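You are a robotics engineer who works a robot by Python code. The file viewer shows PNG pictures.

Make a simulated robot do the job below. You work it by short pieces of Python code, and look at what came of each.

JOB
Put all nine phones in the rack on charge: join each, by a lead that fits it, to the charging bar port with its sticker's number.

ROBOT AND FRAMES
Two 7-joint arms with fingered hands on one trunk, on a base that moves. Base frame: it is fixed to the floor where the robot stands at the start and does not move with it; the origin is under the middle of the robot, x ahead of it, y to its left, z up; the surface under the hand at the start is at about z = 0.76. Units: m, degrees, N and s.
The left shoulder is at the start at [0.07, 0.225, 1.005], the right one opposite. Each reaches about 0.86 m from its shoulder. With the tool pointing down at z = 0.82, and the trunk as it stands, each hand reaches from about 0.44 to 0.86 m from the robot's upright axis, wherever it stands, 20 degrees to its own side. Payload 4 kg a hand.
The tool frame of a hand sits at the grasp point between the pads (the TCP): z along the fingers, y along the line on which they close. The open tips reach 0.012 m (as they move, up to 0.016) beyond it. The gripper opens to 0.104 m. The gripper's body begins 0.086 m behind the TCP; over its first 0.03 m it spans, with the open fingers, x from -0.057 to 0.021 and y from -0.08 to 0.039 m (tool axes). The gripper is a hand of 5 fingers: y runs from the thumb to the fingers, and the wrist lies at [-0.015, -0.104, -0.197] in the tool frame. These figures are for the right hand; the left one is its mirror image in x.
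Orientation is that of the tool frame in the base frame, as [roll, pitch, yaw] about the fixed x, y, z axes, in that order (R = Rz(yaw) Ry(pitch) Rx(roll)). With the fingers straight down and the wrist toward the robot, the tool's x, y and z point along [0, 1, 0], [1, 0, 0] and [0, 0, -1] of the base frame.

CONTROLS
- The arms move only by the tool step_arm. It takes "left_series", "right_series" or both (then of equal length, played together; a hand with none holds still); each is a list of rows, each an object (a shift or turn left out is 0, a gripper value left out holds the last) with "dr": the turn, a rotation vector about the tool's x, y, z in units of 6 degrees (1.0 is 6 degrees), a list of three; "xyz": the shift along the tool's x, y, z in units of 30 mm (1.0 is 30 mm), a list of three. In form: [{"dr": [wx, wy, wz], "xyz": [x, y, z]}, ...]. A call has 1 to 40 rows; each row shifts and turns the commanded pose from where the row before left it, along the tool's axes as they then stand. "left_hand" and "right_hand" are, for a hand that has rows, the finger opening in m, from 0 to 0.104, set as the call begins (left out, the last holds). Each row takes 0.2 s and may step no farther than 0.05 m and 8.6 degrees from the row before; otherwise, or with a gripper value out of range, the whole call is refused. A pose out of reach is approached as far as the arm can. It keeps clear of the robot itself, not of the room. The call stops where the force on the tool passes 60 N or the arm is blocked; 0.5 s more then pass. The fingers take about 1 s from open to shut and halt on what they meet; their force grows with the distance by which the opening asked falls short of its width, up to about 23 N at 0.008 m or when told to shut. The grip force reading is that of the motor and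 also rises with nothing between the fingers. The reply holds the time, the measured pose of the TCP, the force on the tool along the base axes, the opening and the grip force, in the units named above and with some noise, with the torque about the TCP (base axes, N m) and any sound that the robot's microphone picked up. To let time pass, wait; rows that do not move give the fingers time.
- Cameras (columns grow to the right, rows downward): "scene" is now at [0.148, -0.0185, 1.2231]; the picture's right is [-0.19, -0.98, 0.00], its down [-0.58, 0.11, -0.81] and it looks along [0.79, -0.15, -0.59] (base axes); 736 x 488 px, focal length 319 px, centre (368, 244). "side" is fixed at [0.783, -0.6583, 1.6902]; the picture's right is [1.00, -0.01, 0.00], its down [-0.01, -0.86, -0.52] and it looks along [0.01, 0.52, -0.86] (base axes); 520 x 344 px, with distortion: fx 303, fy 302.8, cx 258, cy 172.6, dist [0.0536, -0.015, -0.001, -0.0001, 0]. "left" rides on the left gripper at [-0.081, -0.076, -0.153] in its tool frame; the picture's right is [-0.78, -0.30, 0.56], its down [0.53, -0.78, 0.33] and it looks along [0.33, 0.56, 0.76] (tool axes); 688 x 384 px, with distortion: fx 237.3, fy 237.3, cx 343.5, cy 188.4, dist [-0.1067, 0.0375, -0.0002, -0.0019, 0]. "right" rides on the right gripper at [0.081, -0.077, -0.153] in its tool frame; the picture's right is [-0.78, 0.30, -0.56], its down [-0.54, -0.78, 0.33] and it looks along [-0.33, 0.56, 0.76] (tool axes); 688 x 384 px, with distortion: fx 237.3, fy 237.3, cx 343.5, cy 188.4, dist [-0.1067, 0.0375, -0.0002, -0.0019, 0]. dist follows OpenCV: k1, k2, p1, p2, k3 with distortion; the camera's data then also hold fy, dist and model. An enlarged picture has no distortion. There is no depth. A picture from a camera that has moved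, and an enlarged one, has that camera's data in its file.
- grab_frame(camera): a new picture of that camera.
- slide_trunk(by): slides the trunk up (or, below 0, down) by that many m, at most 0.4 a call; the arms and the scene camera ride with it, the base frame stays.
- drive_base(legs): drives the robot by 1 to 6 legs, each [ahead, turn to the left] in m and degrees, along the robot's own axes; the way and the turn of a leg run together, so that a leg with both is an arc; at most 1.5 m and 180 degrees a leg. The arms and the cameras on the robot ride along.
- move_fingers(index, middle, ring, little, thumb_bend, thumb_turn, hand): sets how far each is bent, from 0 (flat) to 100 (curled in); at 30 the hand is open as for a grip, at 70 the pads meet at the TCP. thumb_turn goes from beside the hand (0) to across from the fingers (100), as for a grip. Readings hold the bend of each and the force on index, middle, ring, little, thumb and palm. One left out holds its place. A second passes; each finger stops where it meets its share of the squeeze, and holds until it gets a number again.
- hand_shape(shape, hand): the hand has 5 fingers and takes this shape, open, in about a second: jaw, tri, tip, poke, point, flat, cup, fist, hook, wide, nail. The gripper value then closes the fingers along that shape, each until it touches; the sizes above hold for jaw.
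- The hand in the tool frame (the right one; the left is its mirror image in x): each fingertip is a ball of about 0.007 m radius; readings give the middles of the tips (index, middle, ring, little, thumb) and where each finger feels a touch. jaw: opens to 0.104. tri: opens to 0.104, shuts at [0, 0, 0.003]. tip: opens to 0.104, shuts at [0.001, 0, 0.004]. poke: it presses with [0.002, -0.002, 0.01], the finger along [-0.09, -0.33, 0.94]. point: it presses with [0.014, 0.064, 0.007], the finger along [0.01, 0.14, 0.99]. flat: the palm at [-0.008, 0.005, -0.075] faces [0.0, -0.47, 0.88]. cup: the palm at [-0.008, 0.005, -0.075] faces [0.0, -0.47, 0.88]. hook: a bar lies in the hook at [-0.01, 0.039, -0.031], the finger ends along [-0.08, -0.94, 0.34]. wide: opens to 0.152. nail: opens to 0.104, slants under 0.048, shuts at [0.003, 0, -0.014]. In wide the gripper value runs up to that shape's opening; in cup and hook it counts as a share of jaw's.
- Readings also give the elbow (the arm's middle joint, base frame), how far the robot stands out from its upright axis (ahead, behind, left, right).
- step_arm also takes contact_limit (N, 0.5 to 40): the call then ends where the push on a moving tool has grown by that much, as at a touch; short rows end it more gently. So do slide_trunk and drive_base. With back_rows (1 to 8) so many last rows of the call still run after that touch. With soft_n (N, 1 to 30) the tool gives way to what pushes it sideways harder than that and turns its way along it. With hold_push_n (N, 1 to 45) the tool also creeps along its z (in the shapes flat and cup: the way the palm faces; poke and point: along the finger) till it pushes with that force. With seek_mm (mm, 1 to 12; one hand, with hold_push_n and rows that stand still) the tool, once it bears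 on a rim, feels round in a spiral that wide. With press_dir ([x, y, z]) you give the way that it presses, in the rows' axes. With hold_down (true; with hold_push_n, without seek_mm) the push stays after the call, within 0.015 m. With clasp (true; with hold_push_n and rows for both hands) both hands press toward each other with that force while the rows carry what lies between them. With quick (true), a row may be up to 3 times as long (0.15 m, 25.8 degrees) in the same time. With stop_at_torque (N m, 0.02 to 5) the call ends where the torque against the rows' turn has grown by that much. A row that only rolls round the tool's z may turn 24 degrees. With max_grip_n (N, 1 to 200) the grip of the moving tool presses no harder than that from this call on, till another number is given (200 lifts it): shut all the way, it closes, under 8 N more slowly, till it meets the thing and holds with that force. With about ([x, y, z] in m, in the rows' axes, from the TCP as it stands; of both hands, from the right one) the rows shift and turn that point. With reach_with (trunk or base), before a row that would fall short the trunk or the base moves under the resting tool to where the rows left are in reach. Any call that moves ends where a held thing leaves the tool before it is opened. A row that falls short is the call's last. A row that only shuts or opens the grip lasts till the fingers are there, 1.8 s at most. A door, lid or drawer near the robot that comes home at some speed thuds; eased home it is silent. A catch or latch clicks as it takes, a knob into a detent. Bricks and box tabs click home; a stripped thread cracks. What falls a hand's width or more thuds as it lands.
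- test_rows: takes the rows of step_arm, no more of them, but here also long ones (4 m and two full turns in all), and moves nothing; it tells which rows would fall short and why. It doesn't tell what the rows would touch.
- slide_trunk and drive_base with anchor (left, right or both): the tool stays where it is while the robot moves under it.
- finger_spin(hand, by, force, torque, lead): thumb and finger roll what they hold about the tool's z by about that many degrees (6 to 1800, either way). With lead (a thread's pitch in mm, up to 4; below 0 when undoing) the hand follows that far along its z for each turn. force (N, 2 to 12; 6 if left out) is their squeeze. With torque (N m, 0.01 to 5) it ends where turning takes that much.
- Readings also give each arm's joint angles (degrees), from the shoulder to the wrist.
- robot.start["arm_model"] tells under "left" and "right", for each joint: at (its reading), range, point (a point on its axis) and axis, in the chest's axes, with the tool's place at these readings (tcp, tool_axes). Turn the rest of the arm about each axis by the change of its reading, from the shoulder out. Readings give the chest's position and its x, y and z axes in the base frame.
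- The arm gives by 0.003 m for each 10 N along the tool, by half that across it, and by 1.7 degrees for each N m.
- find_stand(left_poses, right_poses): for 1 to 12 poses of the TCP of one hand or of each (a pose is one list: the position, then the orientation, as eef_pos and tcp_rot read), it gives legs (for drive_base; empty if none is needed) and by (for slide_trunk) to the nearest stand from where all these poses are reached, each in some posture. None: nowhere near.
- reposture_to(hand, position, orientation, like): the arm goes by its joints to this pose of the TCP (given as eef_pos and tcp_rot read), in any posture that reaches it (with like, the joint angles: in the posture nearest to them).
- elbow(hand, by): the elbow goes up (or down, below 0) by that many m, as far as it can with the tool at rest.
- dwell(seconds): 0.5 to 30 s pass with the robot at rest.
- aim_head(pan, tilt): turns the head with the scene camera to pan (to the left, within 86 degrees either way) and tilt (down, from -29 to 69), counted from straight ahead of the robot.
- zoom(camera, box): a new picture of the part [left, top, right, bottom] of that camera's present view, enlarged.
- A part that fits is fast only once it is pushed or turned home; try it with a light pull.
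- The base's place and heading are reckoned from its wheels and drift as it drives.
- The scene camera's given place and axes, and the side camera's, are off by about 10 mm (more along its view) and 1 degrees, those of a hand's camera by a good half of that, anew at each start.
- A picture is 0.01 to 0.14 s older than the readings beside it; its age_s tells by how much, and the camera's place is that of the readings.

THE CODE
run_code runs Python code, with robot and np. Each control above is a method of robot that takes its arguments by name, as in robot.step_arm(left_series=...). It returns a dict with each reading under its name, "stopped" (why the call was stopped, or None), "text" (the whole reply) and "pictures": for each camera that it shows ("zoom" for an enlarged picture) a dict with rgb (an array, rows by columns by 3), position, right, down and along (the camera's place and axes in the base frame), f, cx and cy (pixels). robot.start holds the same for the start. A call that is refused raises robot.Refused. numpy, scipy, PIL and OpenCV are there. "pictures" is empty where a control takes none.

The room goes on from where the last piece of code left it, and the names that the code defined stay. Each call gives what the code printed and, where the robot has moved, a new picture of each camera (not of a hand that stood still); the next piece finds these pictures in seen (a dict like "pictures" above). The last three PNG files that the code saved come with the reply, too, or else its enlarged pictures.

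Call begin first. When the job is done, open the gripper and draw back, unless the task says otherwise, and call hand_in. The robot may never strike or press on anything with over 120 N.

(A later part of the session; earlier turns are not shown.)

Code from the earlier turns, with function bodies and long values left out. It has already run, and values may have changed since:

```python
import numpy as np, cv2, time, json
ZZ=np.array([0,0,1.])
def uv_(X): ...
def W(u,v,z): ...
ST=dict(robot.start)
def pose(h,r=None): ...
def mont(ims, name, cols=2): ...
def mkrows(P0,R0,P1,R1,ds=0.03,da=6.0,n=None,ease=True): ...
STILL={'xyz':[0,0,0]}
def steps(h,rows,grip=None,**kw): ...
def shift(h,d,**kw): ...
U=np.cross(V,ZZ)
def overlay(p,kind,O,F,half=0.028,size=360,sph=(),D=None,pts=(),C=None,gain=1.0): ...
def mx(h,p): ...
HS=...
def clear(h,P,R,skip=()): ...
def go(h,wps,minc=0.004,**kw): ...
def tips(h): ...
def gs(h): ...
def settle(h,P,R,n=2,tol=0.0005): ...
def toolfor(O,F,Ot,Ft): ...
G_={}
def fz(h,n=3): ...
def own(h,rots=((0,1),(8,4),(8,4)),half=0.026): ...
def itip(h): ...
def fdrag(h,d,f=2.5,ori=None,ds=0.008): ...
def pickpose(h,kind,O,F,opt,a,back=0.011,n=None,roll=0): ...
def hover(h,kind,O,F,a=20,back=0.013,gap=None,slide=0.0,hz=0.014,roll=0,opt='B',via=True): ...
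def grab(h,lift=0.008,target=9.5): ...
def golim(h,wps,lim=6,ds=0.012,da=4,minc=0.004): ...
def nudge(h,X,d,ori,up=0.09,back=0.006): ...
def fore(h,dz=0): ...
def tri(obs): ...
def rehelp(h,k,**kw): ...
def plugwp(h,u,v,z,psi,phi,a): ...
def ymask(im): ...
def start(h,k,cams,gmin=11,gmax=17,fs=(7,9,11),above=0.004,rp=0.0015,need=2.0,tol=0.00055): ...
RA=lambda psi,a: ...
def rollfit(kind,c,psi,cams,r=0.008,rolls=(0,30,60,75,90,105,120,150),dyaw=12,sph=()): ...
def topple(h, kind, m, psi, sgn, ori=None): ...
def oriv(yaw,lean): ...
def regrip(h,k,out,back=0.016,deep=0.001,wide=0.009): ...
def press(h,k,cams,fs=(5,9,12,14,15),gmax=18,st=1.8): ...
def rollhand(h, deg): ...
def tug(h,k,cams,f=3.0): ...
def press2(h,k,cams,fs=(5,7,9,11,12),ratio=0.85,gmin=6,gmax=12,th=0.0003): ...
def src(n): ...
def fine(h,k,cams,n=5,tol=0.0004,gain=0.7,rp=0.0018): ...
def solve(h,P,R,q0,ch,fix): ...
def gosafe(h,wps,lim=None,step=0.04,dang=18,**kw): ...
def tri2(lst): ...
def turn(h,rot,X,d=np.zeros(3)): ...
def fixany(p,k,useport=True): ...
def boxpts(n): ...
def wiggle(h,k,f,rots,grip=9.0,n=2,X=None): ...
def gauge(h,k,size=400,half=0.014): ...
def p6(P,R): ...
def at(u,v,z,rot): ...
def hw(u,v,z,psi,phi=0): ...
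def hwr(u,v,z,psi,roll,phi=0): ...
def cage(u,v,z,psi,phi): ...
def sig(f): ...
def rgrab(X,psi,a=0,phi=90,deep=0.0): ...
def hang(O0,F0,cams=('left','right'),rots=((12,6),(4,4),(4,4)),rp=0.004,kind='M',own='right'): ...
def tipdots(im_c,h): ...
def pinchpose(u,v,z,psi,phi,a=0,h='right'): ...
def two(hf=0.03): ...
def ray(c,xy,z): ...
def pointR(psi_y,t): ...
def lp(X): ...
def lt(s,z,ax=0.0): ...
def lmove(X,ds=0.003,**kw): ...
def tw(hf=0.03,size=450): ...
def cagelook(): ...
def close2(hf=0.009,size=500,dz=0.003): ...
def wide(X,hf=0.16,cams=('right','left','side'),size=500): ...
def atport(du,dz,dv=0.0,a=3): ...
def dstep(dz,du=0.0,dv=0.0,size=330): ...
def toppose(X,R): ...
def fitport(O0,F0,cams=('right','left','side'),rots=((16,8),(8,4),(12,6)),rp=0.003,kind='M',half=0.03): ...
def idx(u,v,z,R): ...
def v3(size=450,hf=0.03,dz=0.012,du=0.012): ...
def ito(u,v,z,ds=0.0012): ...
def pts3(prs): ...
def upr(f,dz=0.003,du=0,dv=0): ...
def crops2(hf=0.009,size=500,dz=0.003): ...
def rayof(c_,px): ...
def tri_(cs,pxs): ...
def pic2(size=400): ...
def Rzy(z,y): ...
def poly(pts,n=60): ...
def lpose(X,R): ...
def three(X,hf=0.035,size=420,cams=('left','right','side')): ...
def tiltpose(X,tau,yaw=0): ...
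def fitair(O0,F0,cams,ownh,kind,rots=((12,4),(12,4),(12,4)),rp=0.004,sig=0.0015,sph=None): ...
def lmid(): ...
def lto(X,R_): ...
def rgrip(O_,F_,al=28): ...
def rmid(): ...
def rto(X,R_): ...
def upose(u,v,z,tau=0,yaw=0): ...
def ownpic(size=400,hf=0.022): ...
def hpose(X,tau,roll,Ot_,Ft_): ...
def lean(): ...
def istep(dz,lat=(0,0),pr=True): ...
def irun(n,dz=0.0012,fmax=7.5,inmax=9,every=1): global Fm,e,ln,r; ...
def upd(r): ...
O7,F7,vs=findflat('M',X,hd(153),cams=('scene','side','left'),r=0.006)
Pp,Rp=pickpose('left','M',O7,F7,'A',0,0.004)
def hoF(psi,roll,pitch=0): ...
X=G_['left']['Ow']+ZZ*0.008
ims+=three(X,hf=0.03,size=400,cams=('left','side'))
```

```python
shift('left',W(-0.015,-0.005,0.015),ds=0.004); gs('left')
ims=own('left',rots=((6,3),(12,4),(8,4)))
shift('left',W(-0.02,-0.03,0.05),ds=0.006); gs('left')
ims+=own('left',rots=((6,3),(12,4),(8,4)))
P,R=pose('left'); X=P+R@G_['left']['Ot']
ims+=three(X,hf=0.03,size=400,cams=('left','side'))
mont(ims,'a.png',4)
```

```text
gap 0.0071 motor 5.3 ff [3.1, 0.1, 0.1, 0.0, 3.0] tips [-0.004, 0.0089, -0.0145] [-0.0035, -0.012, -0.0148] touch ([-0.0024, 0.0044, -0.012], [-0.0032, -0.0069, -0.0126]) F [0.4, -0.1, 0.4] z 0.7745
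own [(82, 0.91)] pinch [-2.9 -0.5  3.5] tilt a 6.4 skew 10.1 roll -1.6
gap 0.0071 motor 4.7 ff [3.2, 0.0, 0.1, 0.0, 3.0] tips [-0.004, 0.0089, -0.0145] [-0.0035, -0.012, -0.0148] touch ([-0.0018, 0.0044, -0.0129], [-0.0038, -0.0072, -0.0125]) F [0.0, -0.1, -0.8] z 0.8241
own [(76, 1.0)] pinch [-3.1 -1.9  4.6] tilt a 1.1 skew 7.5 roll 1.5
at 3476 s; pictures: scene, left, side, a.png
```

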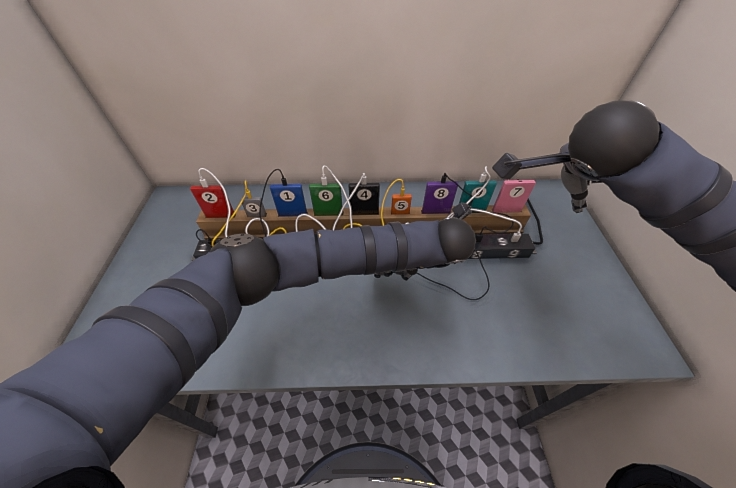

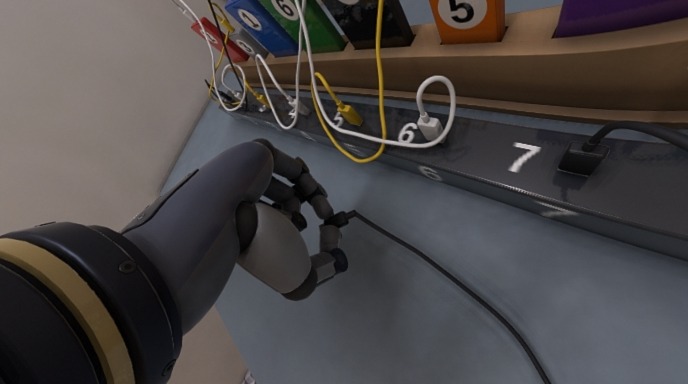

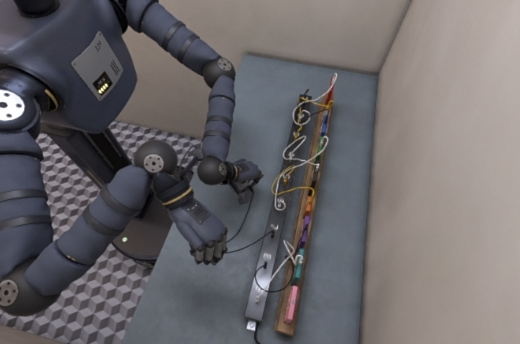

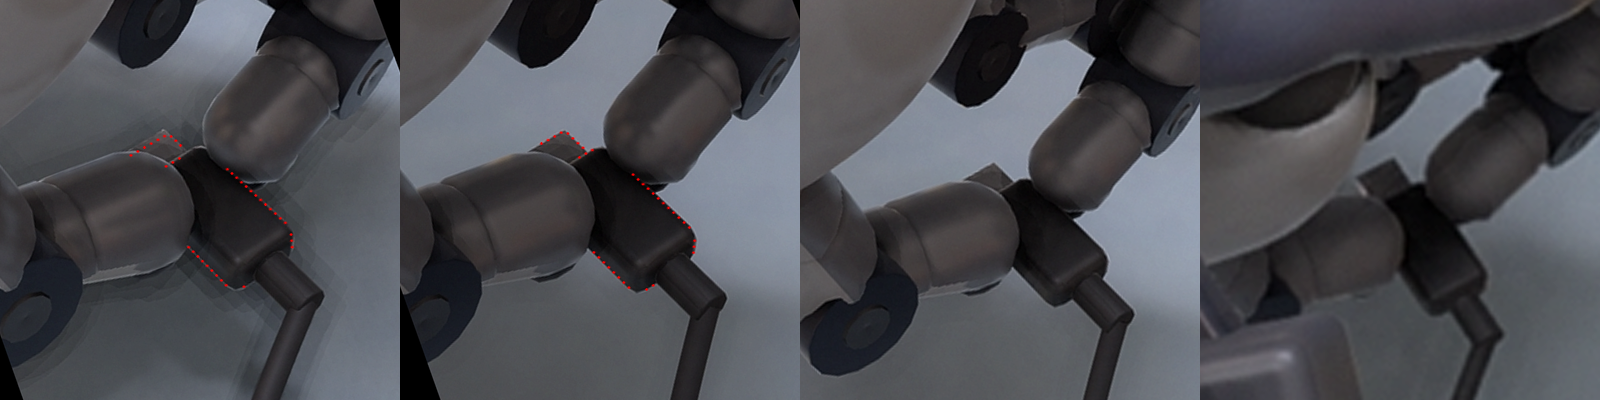

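```python
def hh(Pl,Rl,Pr,Rr):
    d_=min((np.linalg.norm(Pl+Rl@mx('left',a[0])-Pr-Rr@np.array(b[0]))-a[1]-b[1],ka,kb) for ka,a in HS.items() for kb,b in HS.items())
    return round(d_[0],3),d_[1],d_[2]
gl=G_['left']
Oh=W(0.785,-0.05,0.935); Fh=hoF(90,-40); print(np.round(uv_(Fh[:,2]),2))
Pl,Rl=toolfor(Oh,Fh,gl['Ot'],gl['Ft'])
Pm,Rm=toolfor(W(0.78,-0.03,0.885),hoF(115,-15),gl['Ot'],gl['Ft'])
print(hh(Pm,Rm,*pose('right')),hh(Pl,Rl,*pose('right')))
gosafe('left',[(Pm,Rm)],ds=0.008); gs('left')
ims=own('left',rots=((6,3),(12,4),(8,4)))
gosafe('left',[(Pl,Rl)],ds=0.008); gs('left')
ims+=own('left',rots=((6,3),(12,4),(8,4)))
P,R=pose('left'); X=P+R@G_['left']['Ot']
ims+=three(X,hf=0.04,size=400,cams=('left','side','scene','right'))
mont(ims,'a.png',3)
```

```text
[-0.64  0.    0.77]
(np.float64(0.075), 'wrist', 'cam') (np.float64(0.123), 'cam', 'cam')
wp [ 0.7835 -0.0282  0.8763] elbow [0.6514 0.2091 1.0811] [  68.   -8.  -98.   83.   24. -114.  121.] (0.122, 'pip_i', 'bar')
gap 0.0063 motor 4.5 ff [3.3, 0.0, 0.0, 0.0, 3.1] tips [-0.0037, 0.0103, -0.0141] [-0.0028, -0.0115, -0.0161] touch ([-0.0028, 0.0046, -0.0122], [-0.003, -0.0053, -0.0128]) F [0.3, -0.5, 0.0] z 0.8763
own [(70, 1.0)] pinch [-4.  -1.   5.3] tilt a 1.4 skew 8.2 roll 2.6
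wp [ 0.7921 -0.0492  0.9296] elbow [0.6348 0.2542 1.0337] [  59.    0.  -99.   98.  -19. -107.  101.] (0.1702, 'dip_m', 'bar')
gap 0.0063 motor 5.2 ff [3.2, 0.1, 0.0, 0.1, 3.0] tips [-0.0037, 0.0103, -0.0141] [-0.0028, -0.0115, -0.0161] touch ([-0.0031, 0.0048, -0.0113], [-0.0026, -0.0063, -0.0118]) F [0.8, 0.0, 0.4] z 0.9296
own [(79, 0.97)] pinch [-3.3 -0.6  4.6] tilt a -0.3 skew 7.4 roll -0.0
at 3481 s; pictures: scene, left, side, a.png
```

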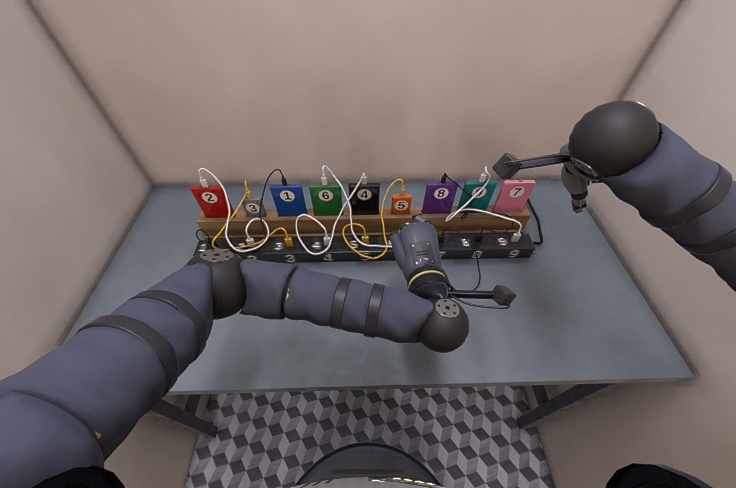

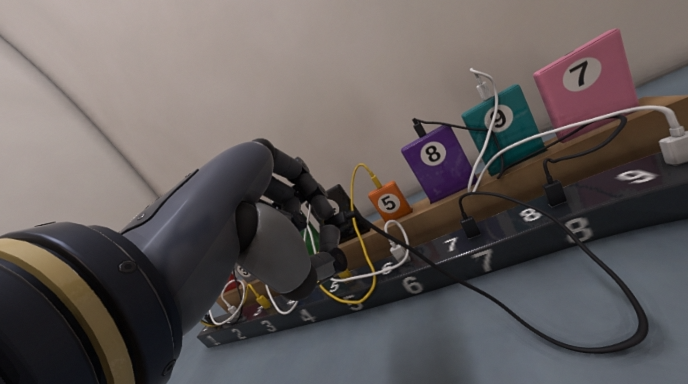

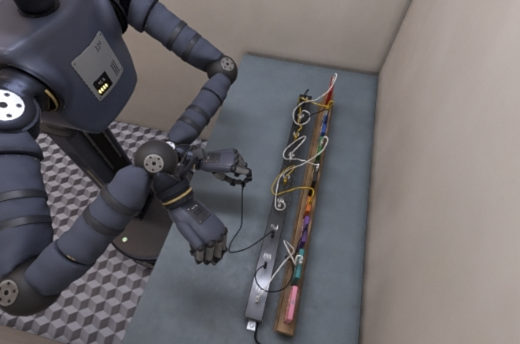

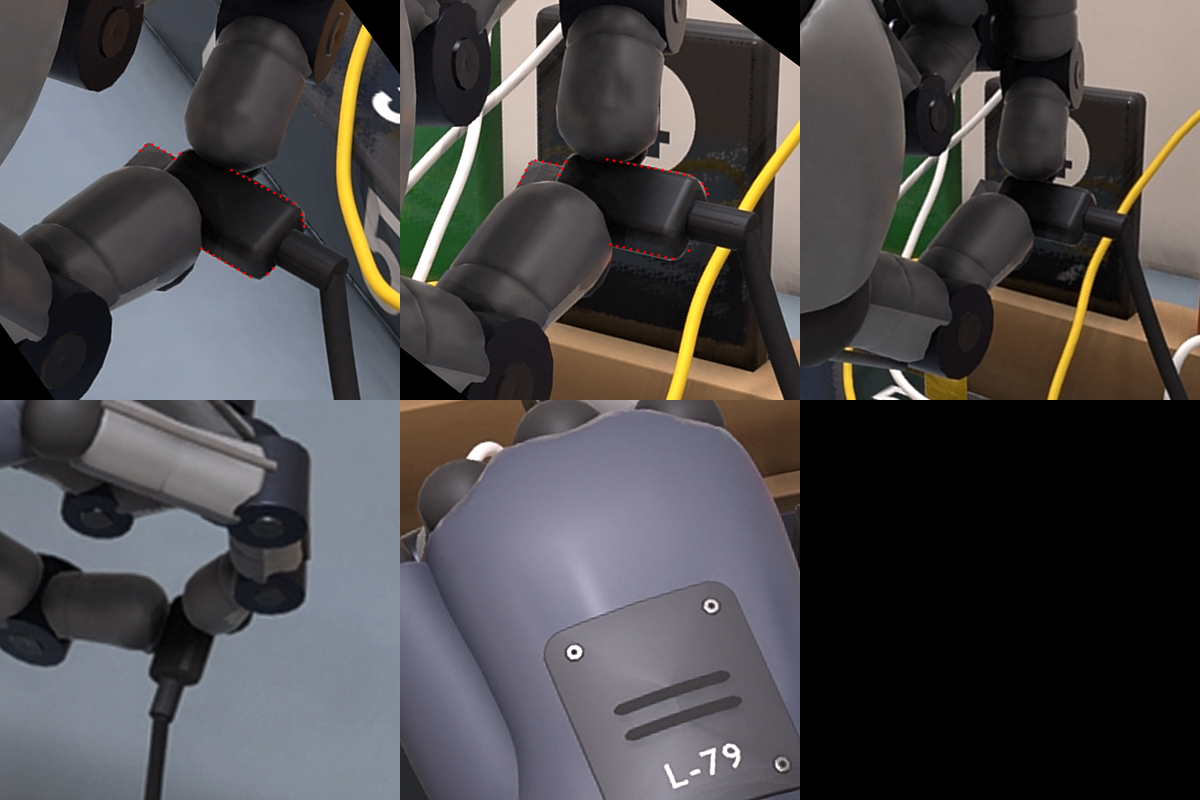

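```python
P,R=pose('left'); O=P+R@gl['Ot']; F=R@gl['Ft']
print(ST['right_shape']); steps('right',[STILL]*3,grip=0.014,max_grip_n=5)
Rr=rgrip(O,F,30); Pr,_=rto(O-F[:,0]*0.0145,Rr)
P0,R0=pose('right')
Pa=Pr-Rr[:,2]*0.12+ZZ*0.04; Pb=Pr-Rr[:,2]*0.045
print(uv_(Pa),uv_(Pb),hh(P,R,Pa,Rr),hh(P,R,Pb,Rr),hh(P,R,Pr,Rr),clear('right',Pr,Rr))
gosafe('right',[(Pa,Rr),(Pb,Rr)],ds=0.012)
O1,F1,vv=fitair(O,F,('left','right','side'),'left','M',rots=((6,3),(8,4),(8,4)))
mont([overlay(p,'M',O1,F1,0.03,500,gain=1.5) for p in vv],'a.png',3)
```

```text
tip
[ 0.8336 -0.1703  1.0145] [ 0.8046 -0.1053  0.9507] (np.float64(0.139), 'kn_i', 'dip_m') (np.float64(0.073), 'pip_i', 'dip_m') (np.float64(0.031), 'kn_i', 'thenar') (0.1179, 'pip_m', 'bar')
wp [ 0.834  -0.1703  1.0119] elbow [ 0.539  -0.3911  1.0477] [ 47.  42. -26.  79.  93. -92.  62.] (0.1186, 'pip_i', 'ph9')
wp [ 0.8055 -0.105   0.9496] elbow [ 0.513  -0.3737  1.0078] [ 38.  39. -28.  88.  88. -83.  66.] (0.1068, 'kn_i', 'ph8')
fit [(73, 0.95), (65, 0.85), (59, 0.98)] [[-0.0, -0.0], [0.3, 0.0], [0.3, 0.6]] O [ 0.7856 -0.0486  0.9362] d [-0.06  1.    0.03] w [-0.75 -0.03 -0.66] n [-0.66 -0.06  0.75]
   left tips in plug frame [[-2.8, -9.5, 4.9], [-4.4, 11.1, 6.1]]
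   right tips in plug frame [[-54.1, -21.8, -14.0], [-54.4, -21.0, 15.2]]
at 3494 s; pictures: scene, right, side, a.png
```

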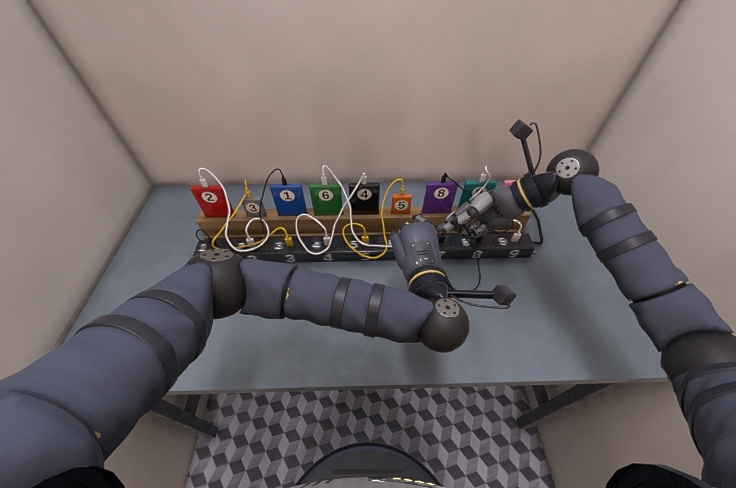

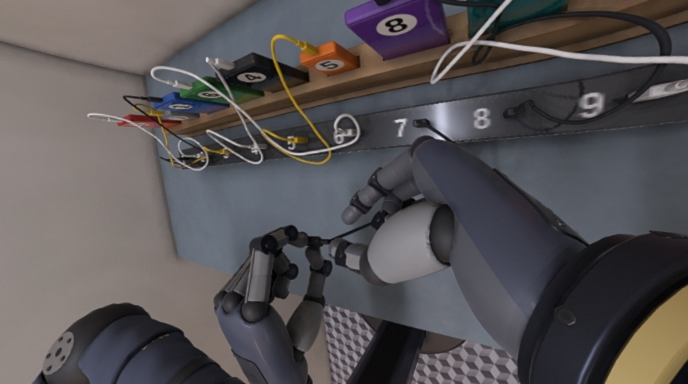

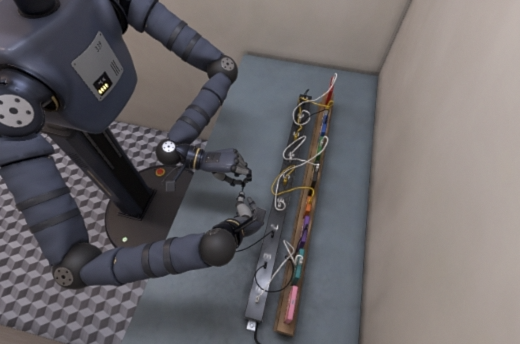

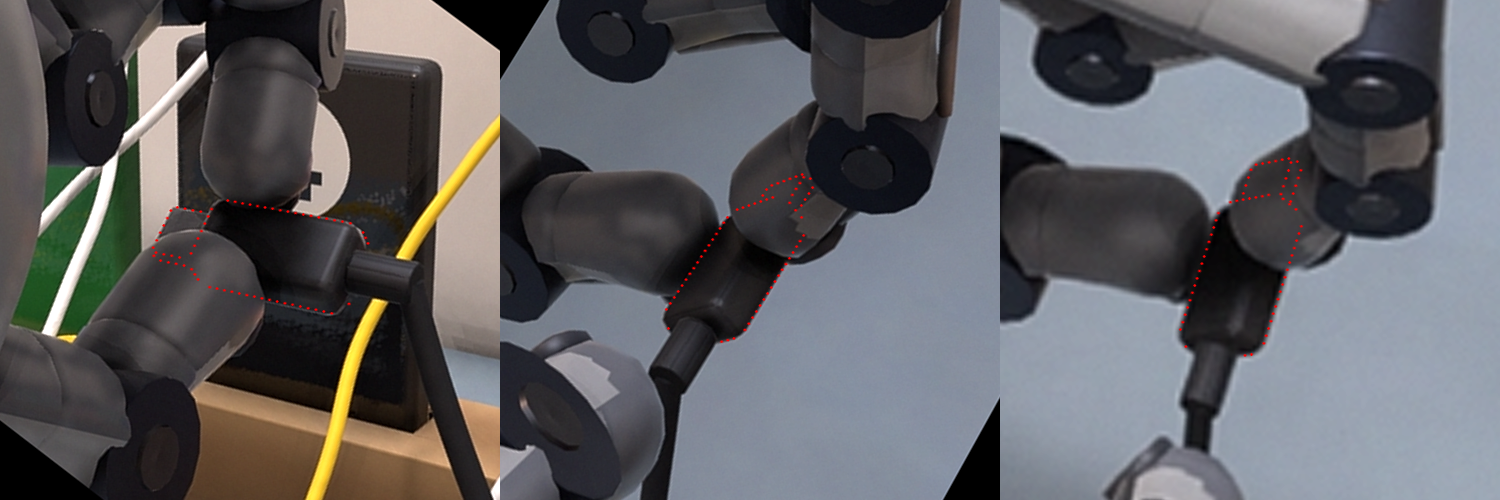

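```python
Rr=rgrip(O1,F1,30); Pr,_=rto(O1-F1[:,0]*0.0147,Rr)
settle('right',Pr-Rr[:,2]*0.014,Rr)
print(np.round(uv_(fz('right',2)),1),np.round((tips('right')[[0,4]]-O1)@F1*1000,1).tolist())
ims=three(O1-F1[:,0]*0.012,hf=0.025,size=450,cams=('left','right','side'))
P0,R0=pose('right'); r=steps('right',mkrows(P0,R0,Pr,Rr,0.003,2)+[STILL]*3); settle('right',Pr,Rr)
print(np.round(uv_(fz('right',2)),1),ST['right_finger forces'],np.round((tips('right')[[0,4]]-O1)@F1*1000,1).tolist()); gs('left')
ims+=three(O1-F1[:,0]*0.012,hf=0.025,size=450,cams=('left','right','side'))
mont(ims,'a.png',3)
```

```text
[0.  0.1 0. ] [[-25.0, -8.8, -15.2], [-26.7, -7.9, 14.0]]
[-0.  -0.5  0.1] [0.0, 0.0, 0.0, 0.1, 0.0, 0.1] [[-14.1, 0.2, -14.8], [-15.6, 0.9, 14.4]]
gap 0.0064 motor 4.5 ff [3.4, 0.1, 0.0, 0.0, 3.3] tips [-0.0032, 0.009, -0.0139] [-0.0028, -0.0117, -0.0152] touch ([-0.0032, 0.0037, -0.012], [-0.0032, -0.0066, -0.0124]) F [0.2, 0.2, 0.1] z 0.9295
at 3499 s; pictures: scene, right, side, a.png
```

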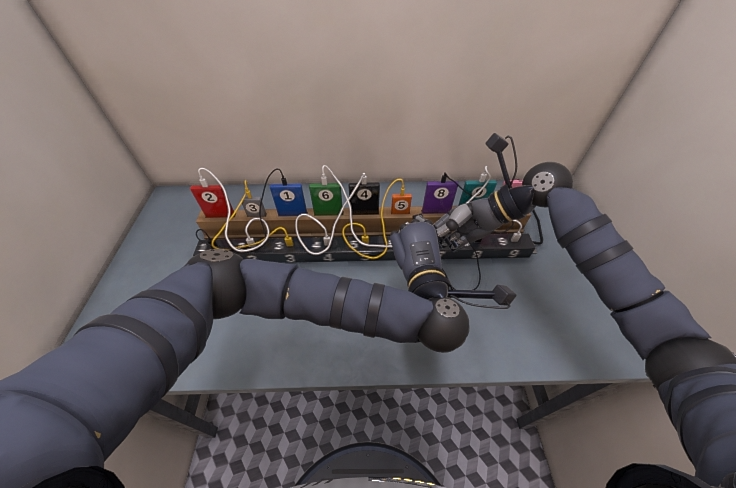

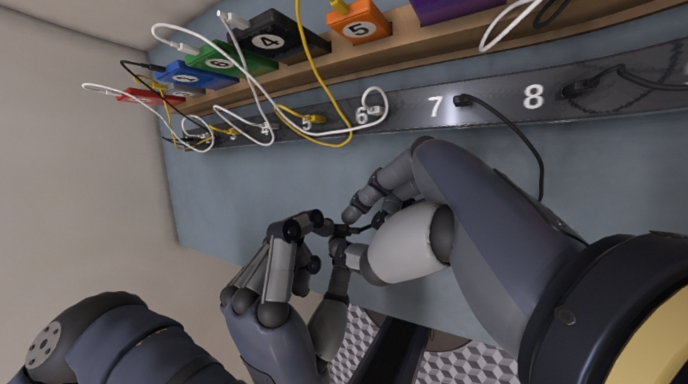

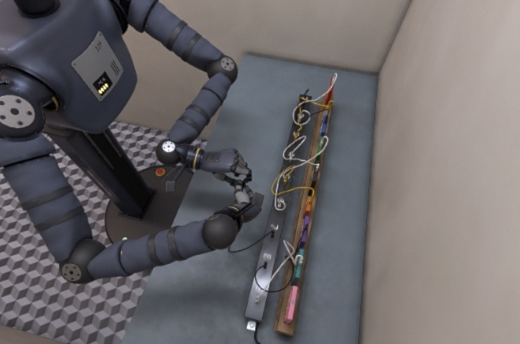

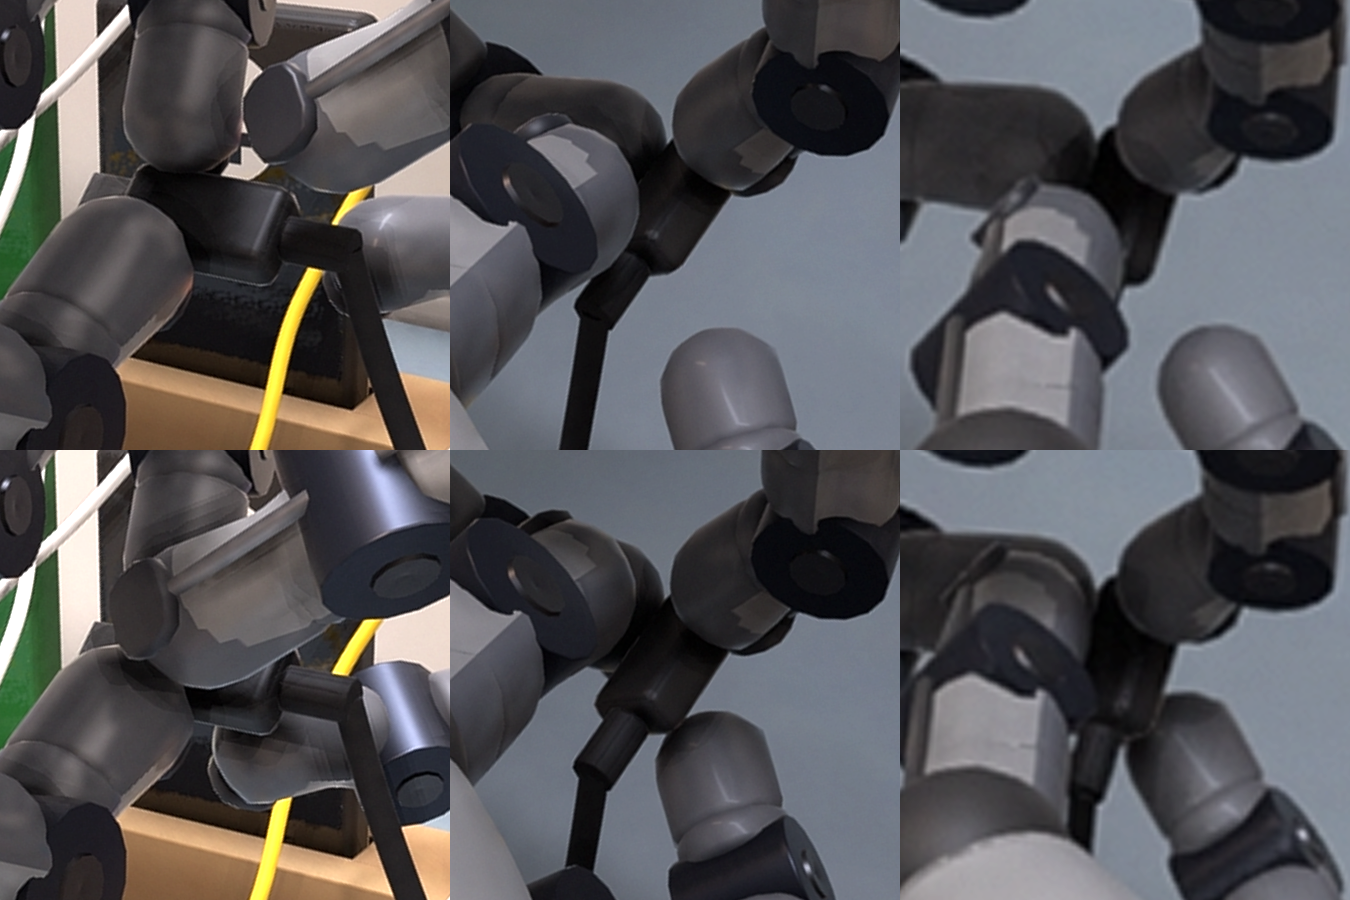

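```python
steps('right',[STILL]*4,grip=0.009,max_grip_n=4)
print(ST['right_finger forces'],np.round((tips('right')[[0,4]]-O1)@F1*1000,1).tolist(),ST['right_fingertips'][0],ST['right_fingertips'][4])
ims=three(O1-F1[:,0]*0.012,hf=0.025,size=450,cams=('left','right','side'))
steps('right',[STILL]*7,grip=0.0,max_grip_n=4)
print(ST['right_finger forces'],np.round((tips('right')[[0,4]]-O1)@F1*1000,1).tolist(),ST['right_fingertips'][0],ST['right_fingertips'][4]); gs('left'); gs('right')
ims+=three(O1-F1[:,0]*0.012,hf=0.025,size=450,cams=('left','right','side'))
mont(ims,'a.png',3)
```

```text
[0.1, 0.1, 0.0, 0.0, 0.0, 0.0] [[-14.5, 0.9, -11.7], [-15.1, 1.1, 12.0]] [0.0006, 0.0112, 0.0035] [0.0001, -0.0125, 0.0031]
[5.3, 0.0, 0.0, 0.0, 5.2, 0.0] [[-13.1, 0.9, -9.1], [-14.5, 1.4, 8.1]] [0.0012, 0.0086, 0.005] [0.0001, -0.0086, 0.004]
gap 0.0064 motor 4.7 ff [3.3, 0.1, 0.0, 0.0, 4.6] tips [-0.0032, 0.009, -0.0139] [-0.0029, -0.0134, -0.016] touch ([-0.0024, 0.0034, -0.0129], [-0.0038, -0.0065, -0.0132]) F [0.6, 1.3, 0.0] z 0.9295
gap 0.0001 motor 3.5 ff [5.3, 0.0, 0.0, 0.0, 5.2] tips [0.0012, 0.0086, 0.005] [0.0001, -0.0086, 0.004] touch ([0.0016, 0.0038, 0.0049], [-0.0001, -0.0034, 0.0046]) F [0.7, -0.3, -0.3] z 0.9357
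at 3502 s; pictures: scene, right, side, a.png
```

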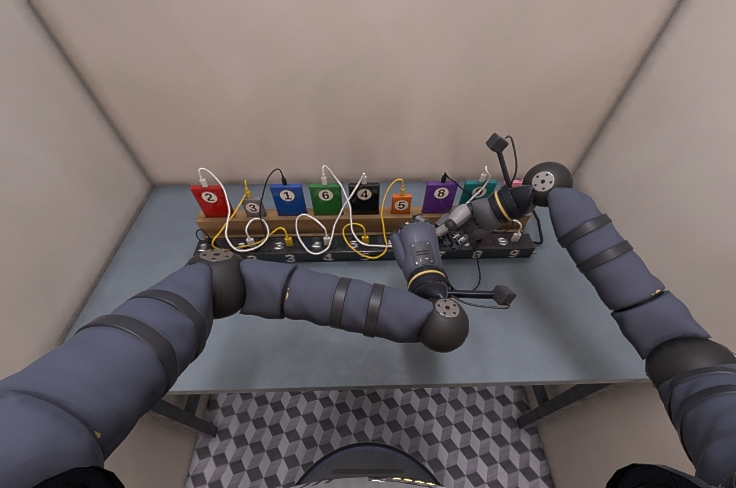

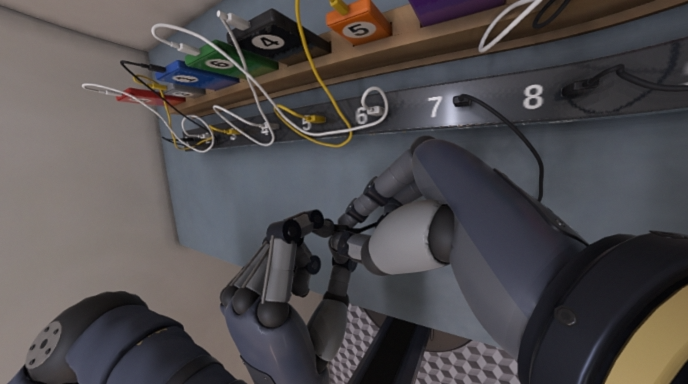

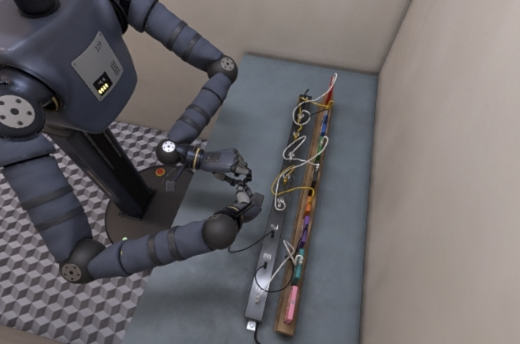

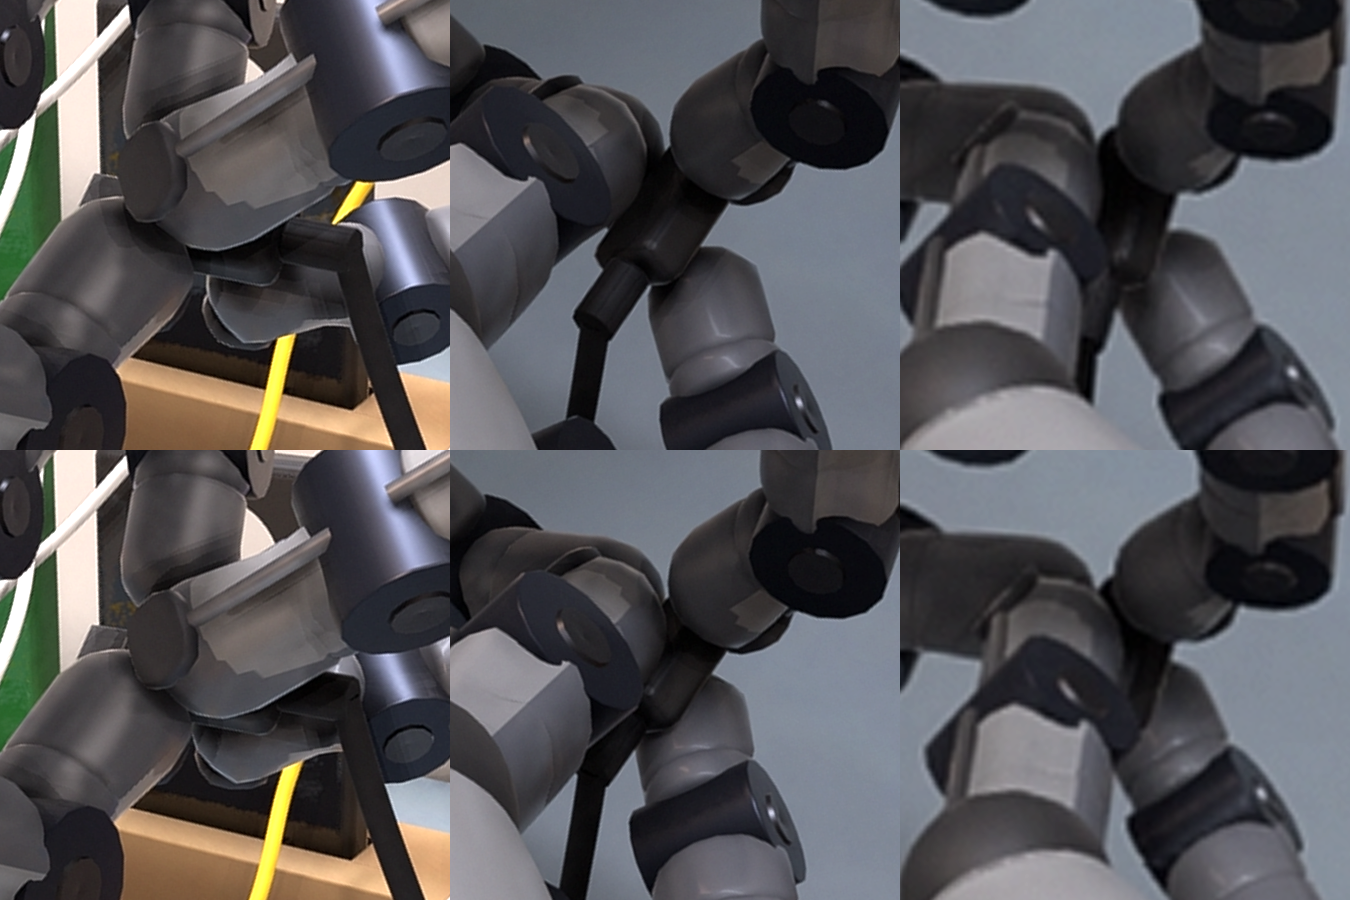

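```python
steps('right',[STILL]*5,grip=0.010)
O2,F2,vv=fitair(O1,F1,('left','right','side'),'right','M',rots=((4,2),(4,2),(4,2)),rp=0.002,sig=0.0008)
ims=[overlay(p,'M',O2,F2,0.025,450,gain=1.5) for p in vv]
mont(ims,'a.png',3)
gs('left')
```

```text
fit [(51, 0.69), (66, 0.89), (30, 0.83)] [[-0.1, 0.0], [0.0, -0.0], [-0.3, -0.2]] O [ 0.785  -0.0496  0.9357] d [-0.13  0.99  0.  ] w [-0.61 -0.08 -0.79] n [-0.78 -0.11  0.61]
   left tips in plug frame [[-2.5, -10.9, 2.8], [-2.7, 9.9, 7.4]]
   right tips in plug frame [[-13.3, 3.5, -12.6], [-13.6, -1.5, 13.7]]
gap 0.0063 motor 5.1 ff [3.4, 0.0, 0.1, 0.1, 3.8] tips [-0.0032, 0.009, -0.0139] [-0.0028, -0.0123, -0.0145] touch ([-0.0011, 0.0034, -0.0096], [-0.0008, -0.0071, -0.0086]) F [0.4, 0.1, -0.9] z 0.9295
at 3504 s; pictures: scene, right, side, a.png
```

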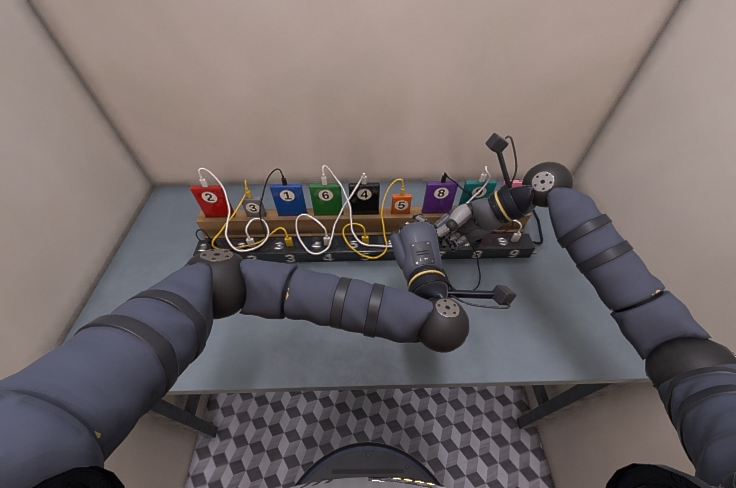

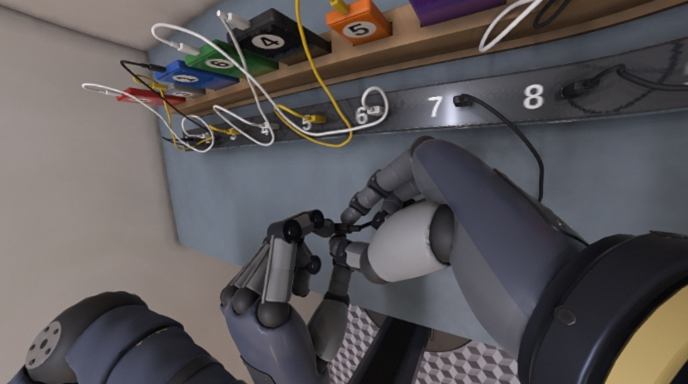

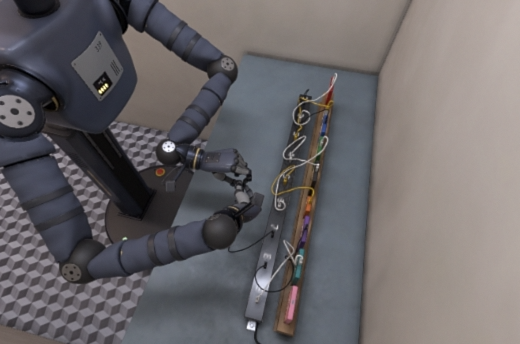

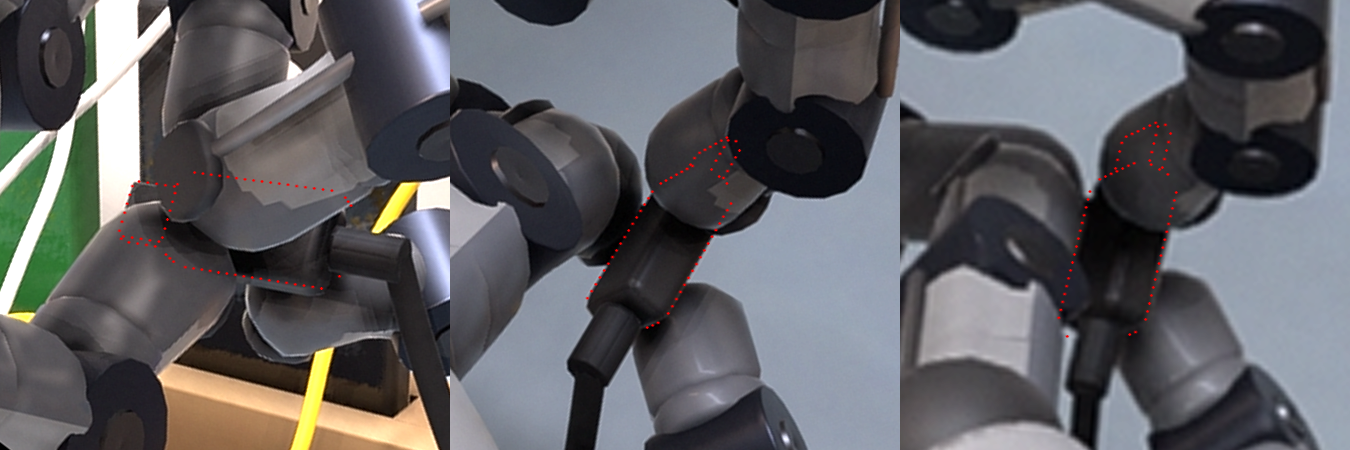

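```python
P0,R0=pose('right'); settle('right',P0-F1[:,1]*0.0015+F1[:,0]*0.0002,R0)
print(np.round((tips('right')[[0,4]]-O1)@F1*1000,1).tolist())
steps('right',[STILL]*8,grip=0.0,max_grip_n=4)
print(ST['right_finger forces'],np.round((tips('right')[[0,4]]-O1)@F1*1000,1).tolist()); gs('left'); gs('right')
ims=three(O1-F1[:,0]*0.012,hf=0.025,size=450,cams=('left','right','side'))
mont(ims,'a.png',3)
```

```text
[[-12.0, -0.7, -14.3], [-13.0, -0.8, 12.4]]
[4.6, 0.0, 0.0, 0.1, 4.7, 0.0] [[-12.1, -1.3, -9.5], [-13.0, -0.2, 8.0]]
gap 0.0058 motor 2.7 ff [1.7, 0.0, 0.0, 0.0, 4.0] tips [-0.0032, 0.009, -0.0139] [-0.0028, -0.0123, -0.0145] touch ([-0.0035, 0.0041, -0.0113], [-0.0047, -0.008, -0.0126]) F [-1.4, 0.4, -1.1] z 0.9294
gap 0.0001 motor 4.0 ff [4.6, 0.0, 0.0, 0.1, 4.7] tips [0.0012, 0.0081, 0.0038] [-0.0003, -0.0094, 0.0035] touch ([0.0003, 0.0028, 0.0051], [-0.0017, -0.0059, 0.0065]) F [-0.1, -0.5, 0.2] z 0.9361
at 3508 s; pictures: scene, right, side, a.png
```

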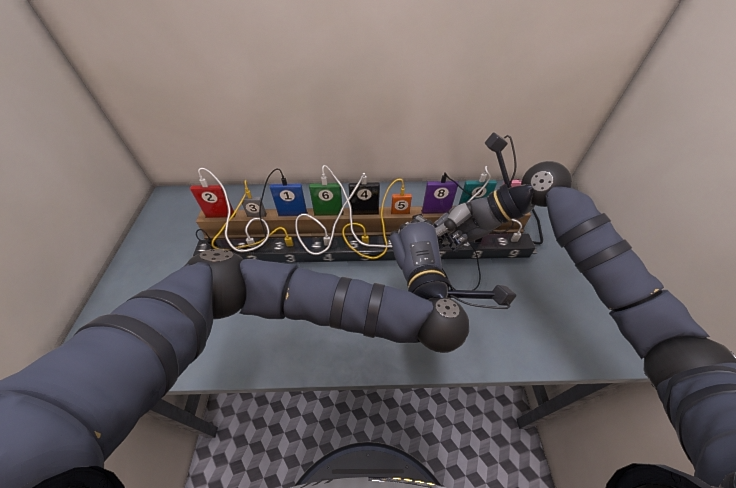

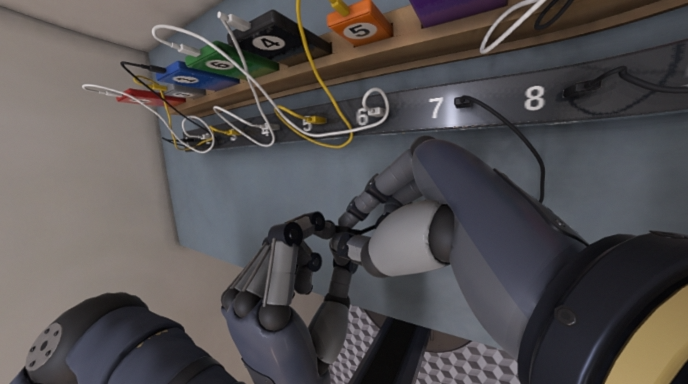

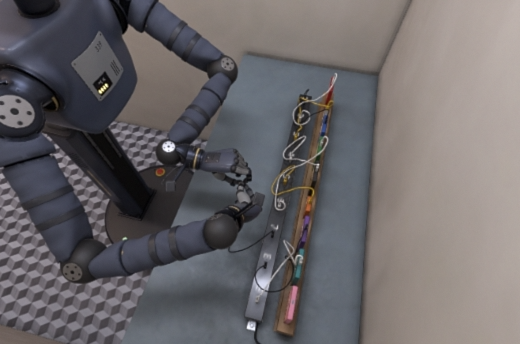

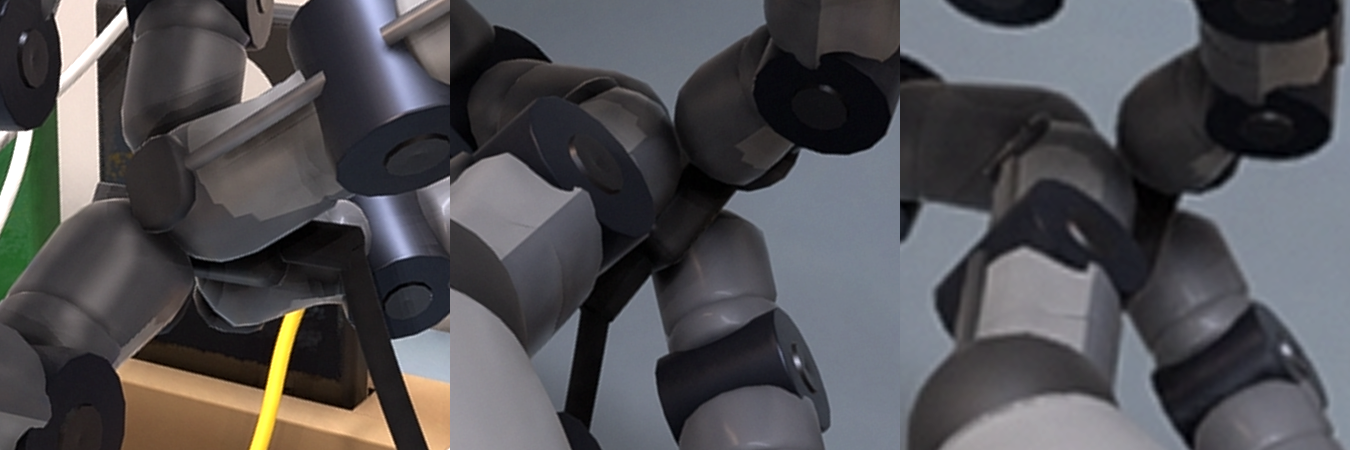

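```python
steps('right',[STILL]*3,grip=0.0,max_grip_n=5)
steps('left',[STILL]*6,grip=0.02); gs('right')
Pl_,Rl_=pose('left')
shift('left',F1[:,0]*0.008+F1[:,2]*0.004,ds=0.003); gs('right')
shift('left',F1[:,0]*0.03+F1[:,2]*0.012,ds=0.006); gs('right')
O3,F3,vv=fitair(O1,F1,('left','right','side'),'right','M',rots=((8,4),(8,4),(8,4)),rp=0.003,sig=0.0008)
mont([overlay(p,'M',O3,F3,0.025,500,gain=1.5) for p in vv],'a.png',3)
```

```text
gap 0.002 motor 5.2 ff [5.5, 0.0, 0.1, 0.1, 5.5] tips [0.0012, 0.0081, 0.0038] [0.0003, -0.0091, 0.0032] touch ([0.001, 0.004, 0.004], [0.0008, -0.0026, 0.003]) F [0.3, -0.8, 0.2] z 0.9359
gap 0.0021 motor 4.8 ff [5.7, 0.0, 0.0, 0.0, 5.5] tips [0.0012, 0.0081, 0.0038] [0.0003, -0.0091, 0.0032] touch ([0.0009, 0.0043, 0.0032], [0.0011, -0.0036, 0.0029]) F [0.4, -0.5, 0.0] z 0.9359
gap 0.001 motor 4.5 ff [5.2, 0.0, 0.0, 0.0, 5.2] tips [0.0018, 0.008, 0.0038] [0.0003, -0.0091, 0.0032] touch ([0.0009, 0.0035, 0.0038], [0.0009, -0.0032, 0.0029]) F [0.1, -1.1, -0.1] z 0.9359
fit [(112, 0.82), (99, 0.92), (105, 0.84)] [[-1.5, -0.4], [0.0, -0.0], [-0.9, -1.4]] O [ 0.7837 -0.0478  0.9364] d [-0.17  0.99  0.03] w [-0.61 -0.08 -0.79] n [-0.77 -0.15  0.61]
   left tips in plug frame [[35.6, -23.1, 12.0], [35.0, 10.6, 20.8]]
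   right tips in plug frame [[-13.4, -0.1, -10.1], [-13.3, -2.2, 6.9]]
at 3513 s; pictures: scene, left, side, a.png
```

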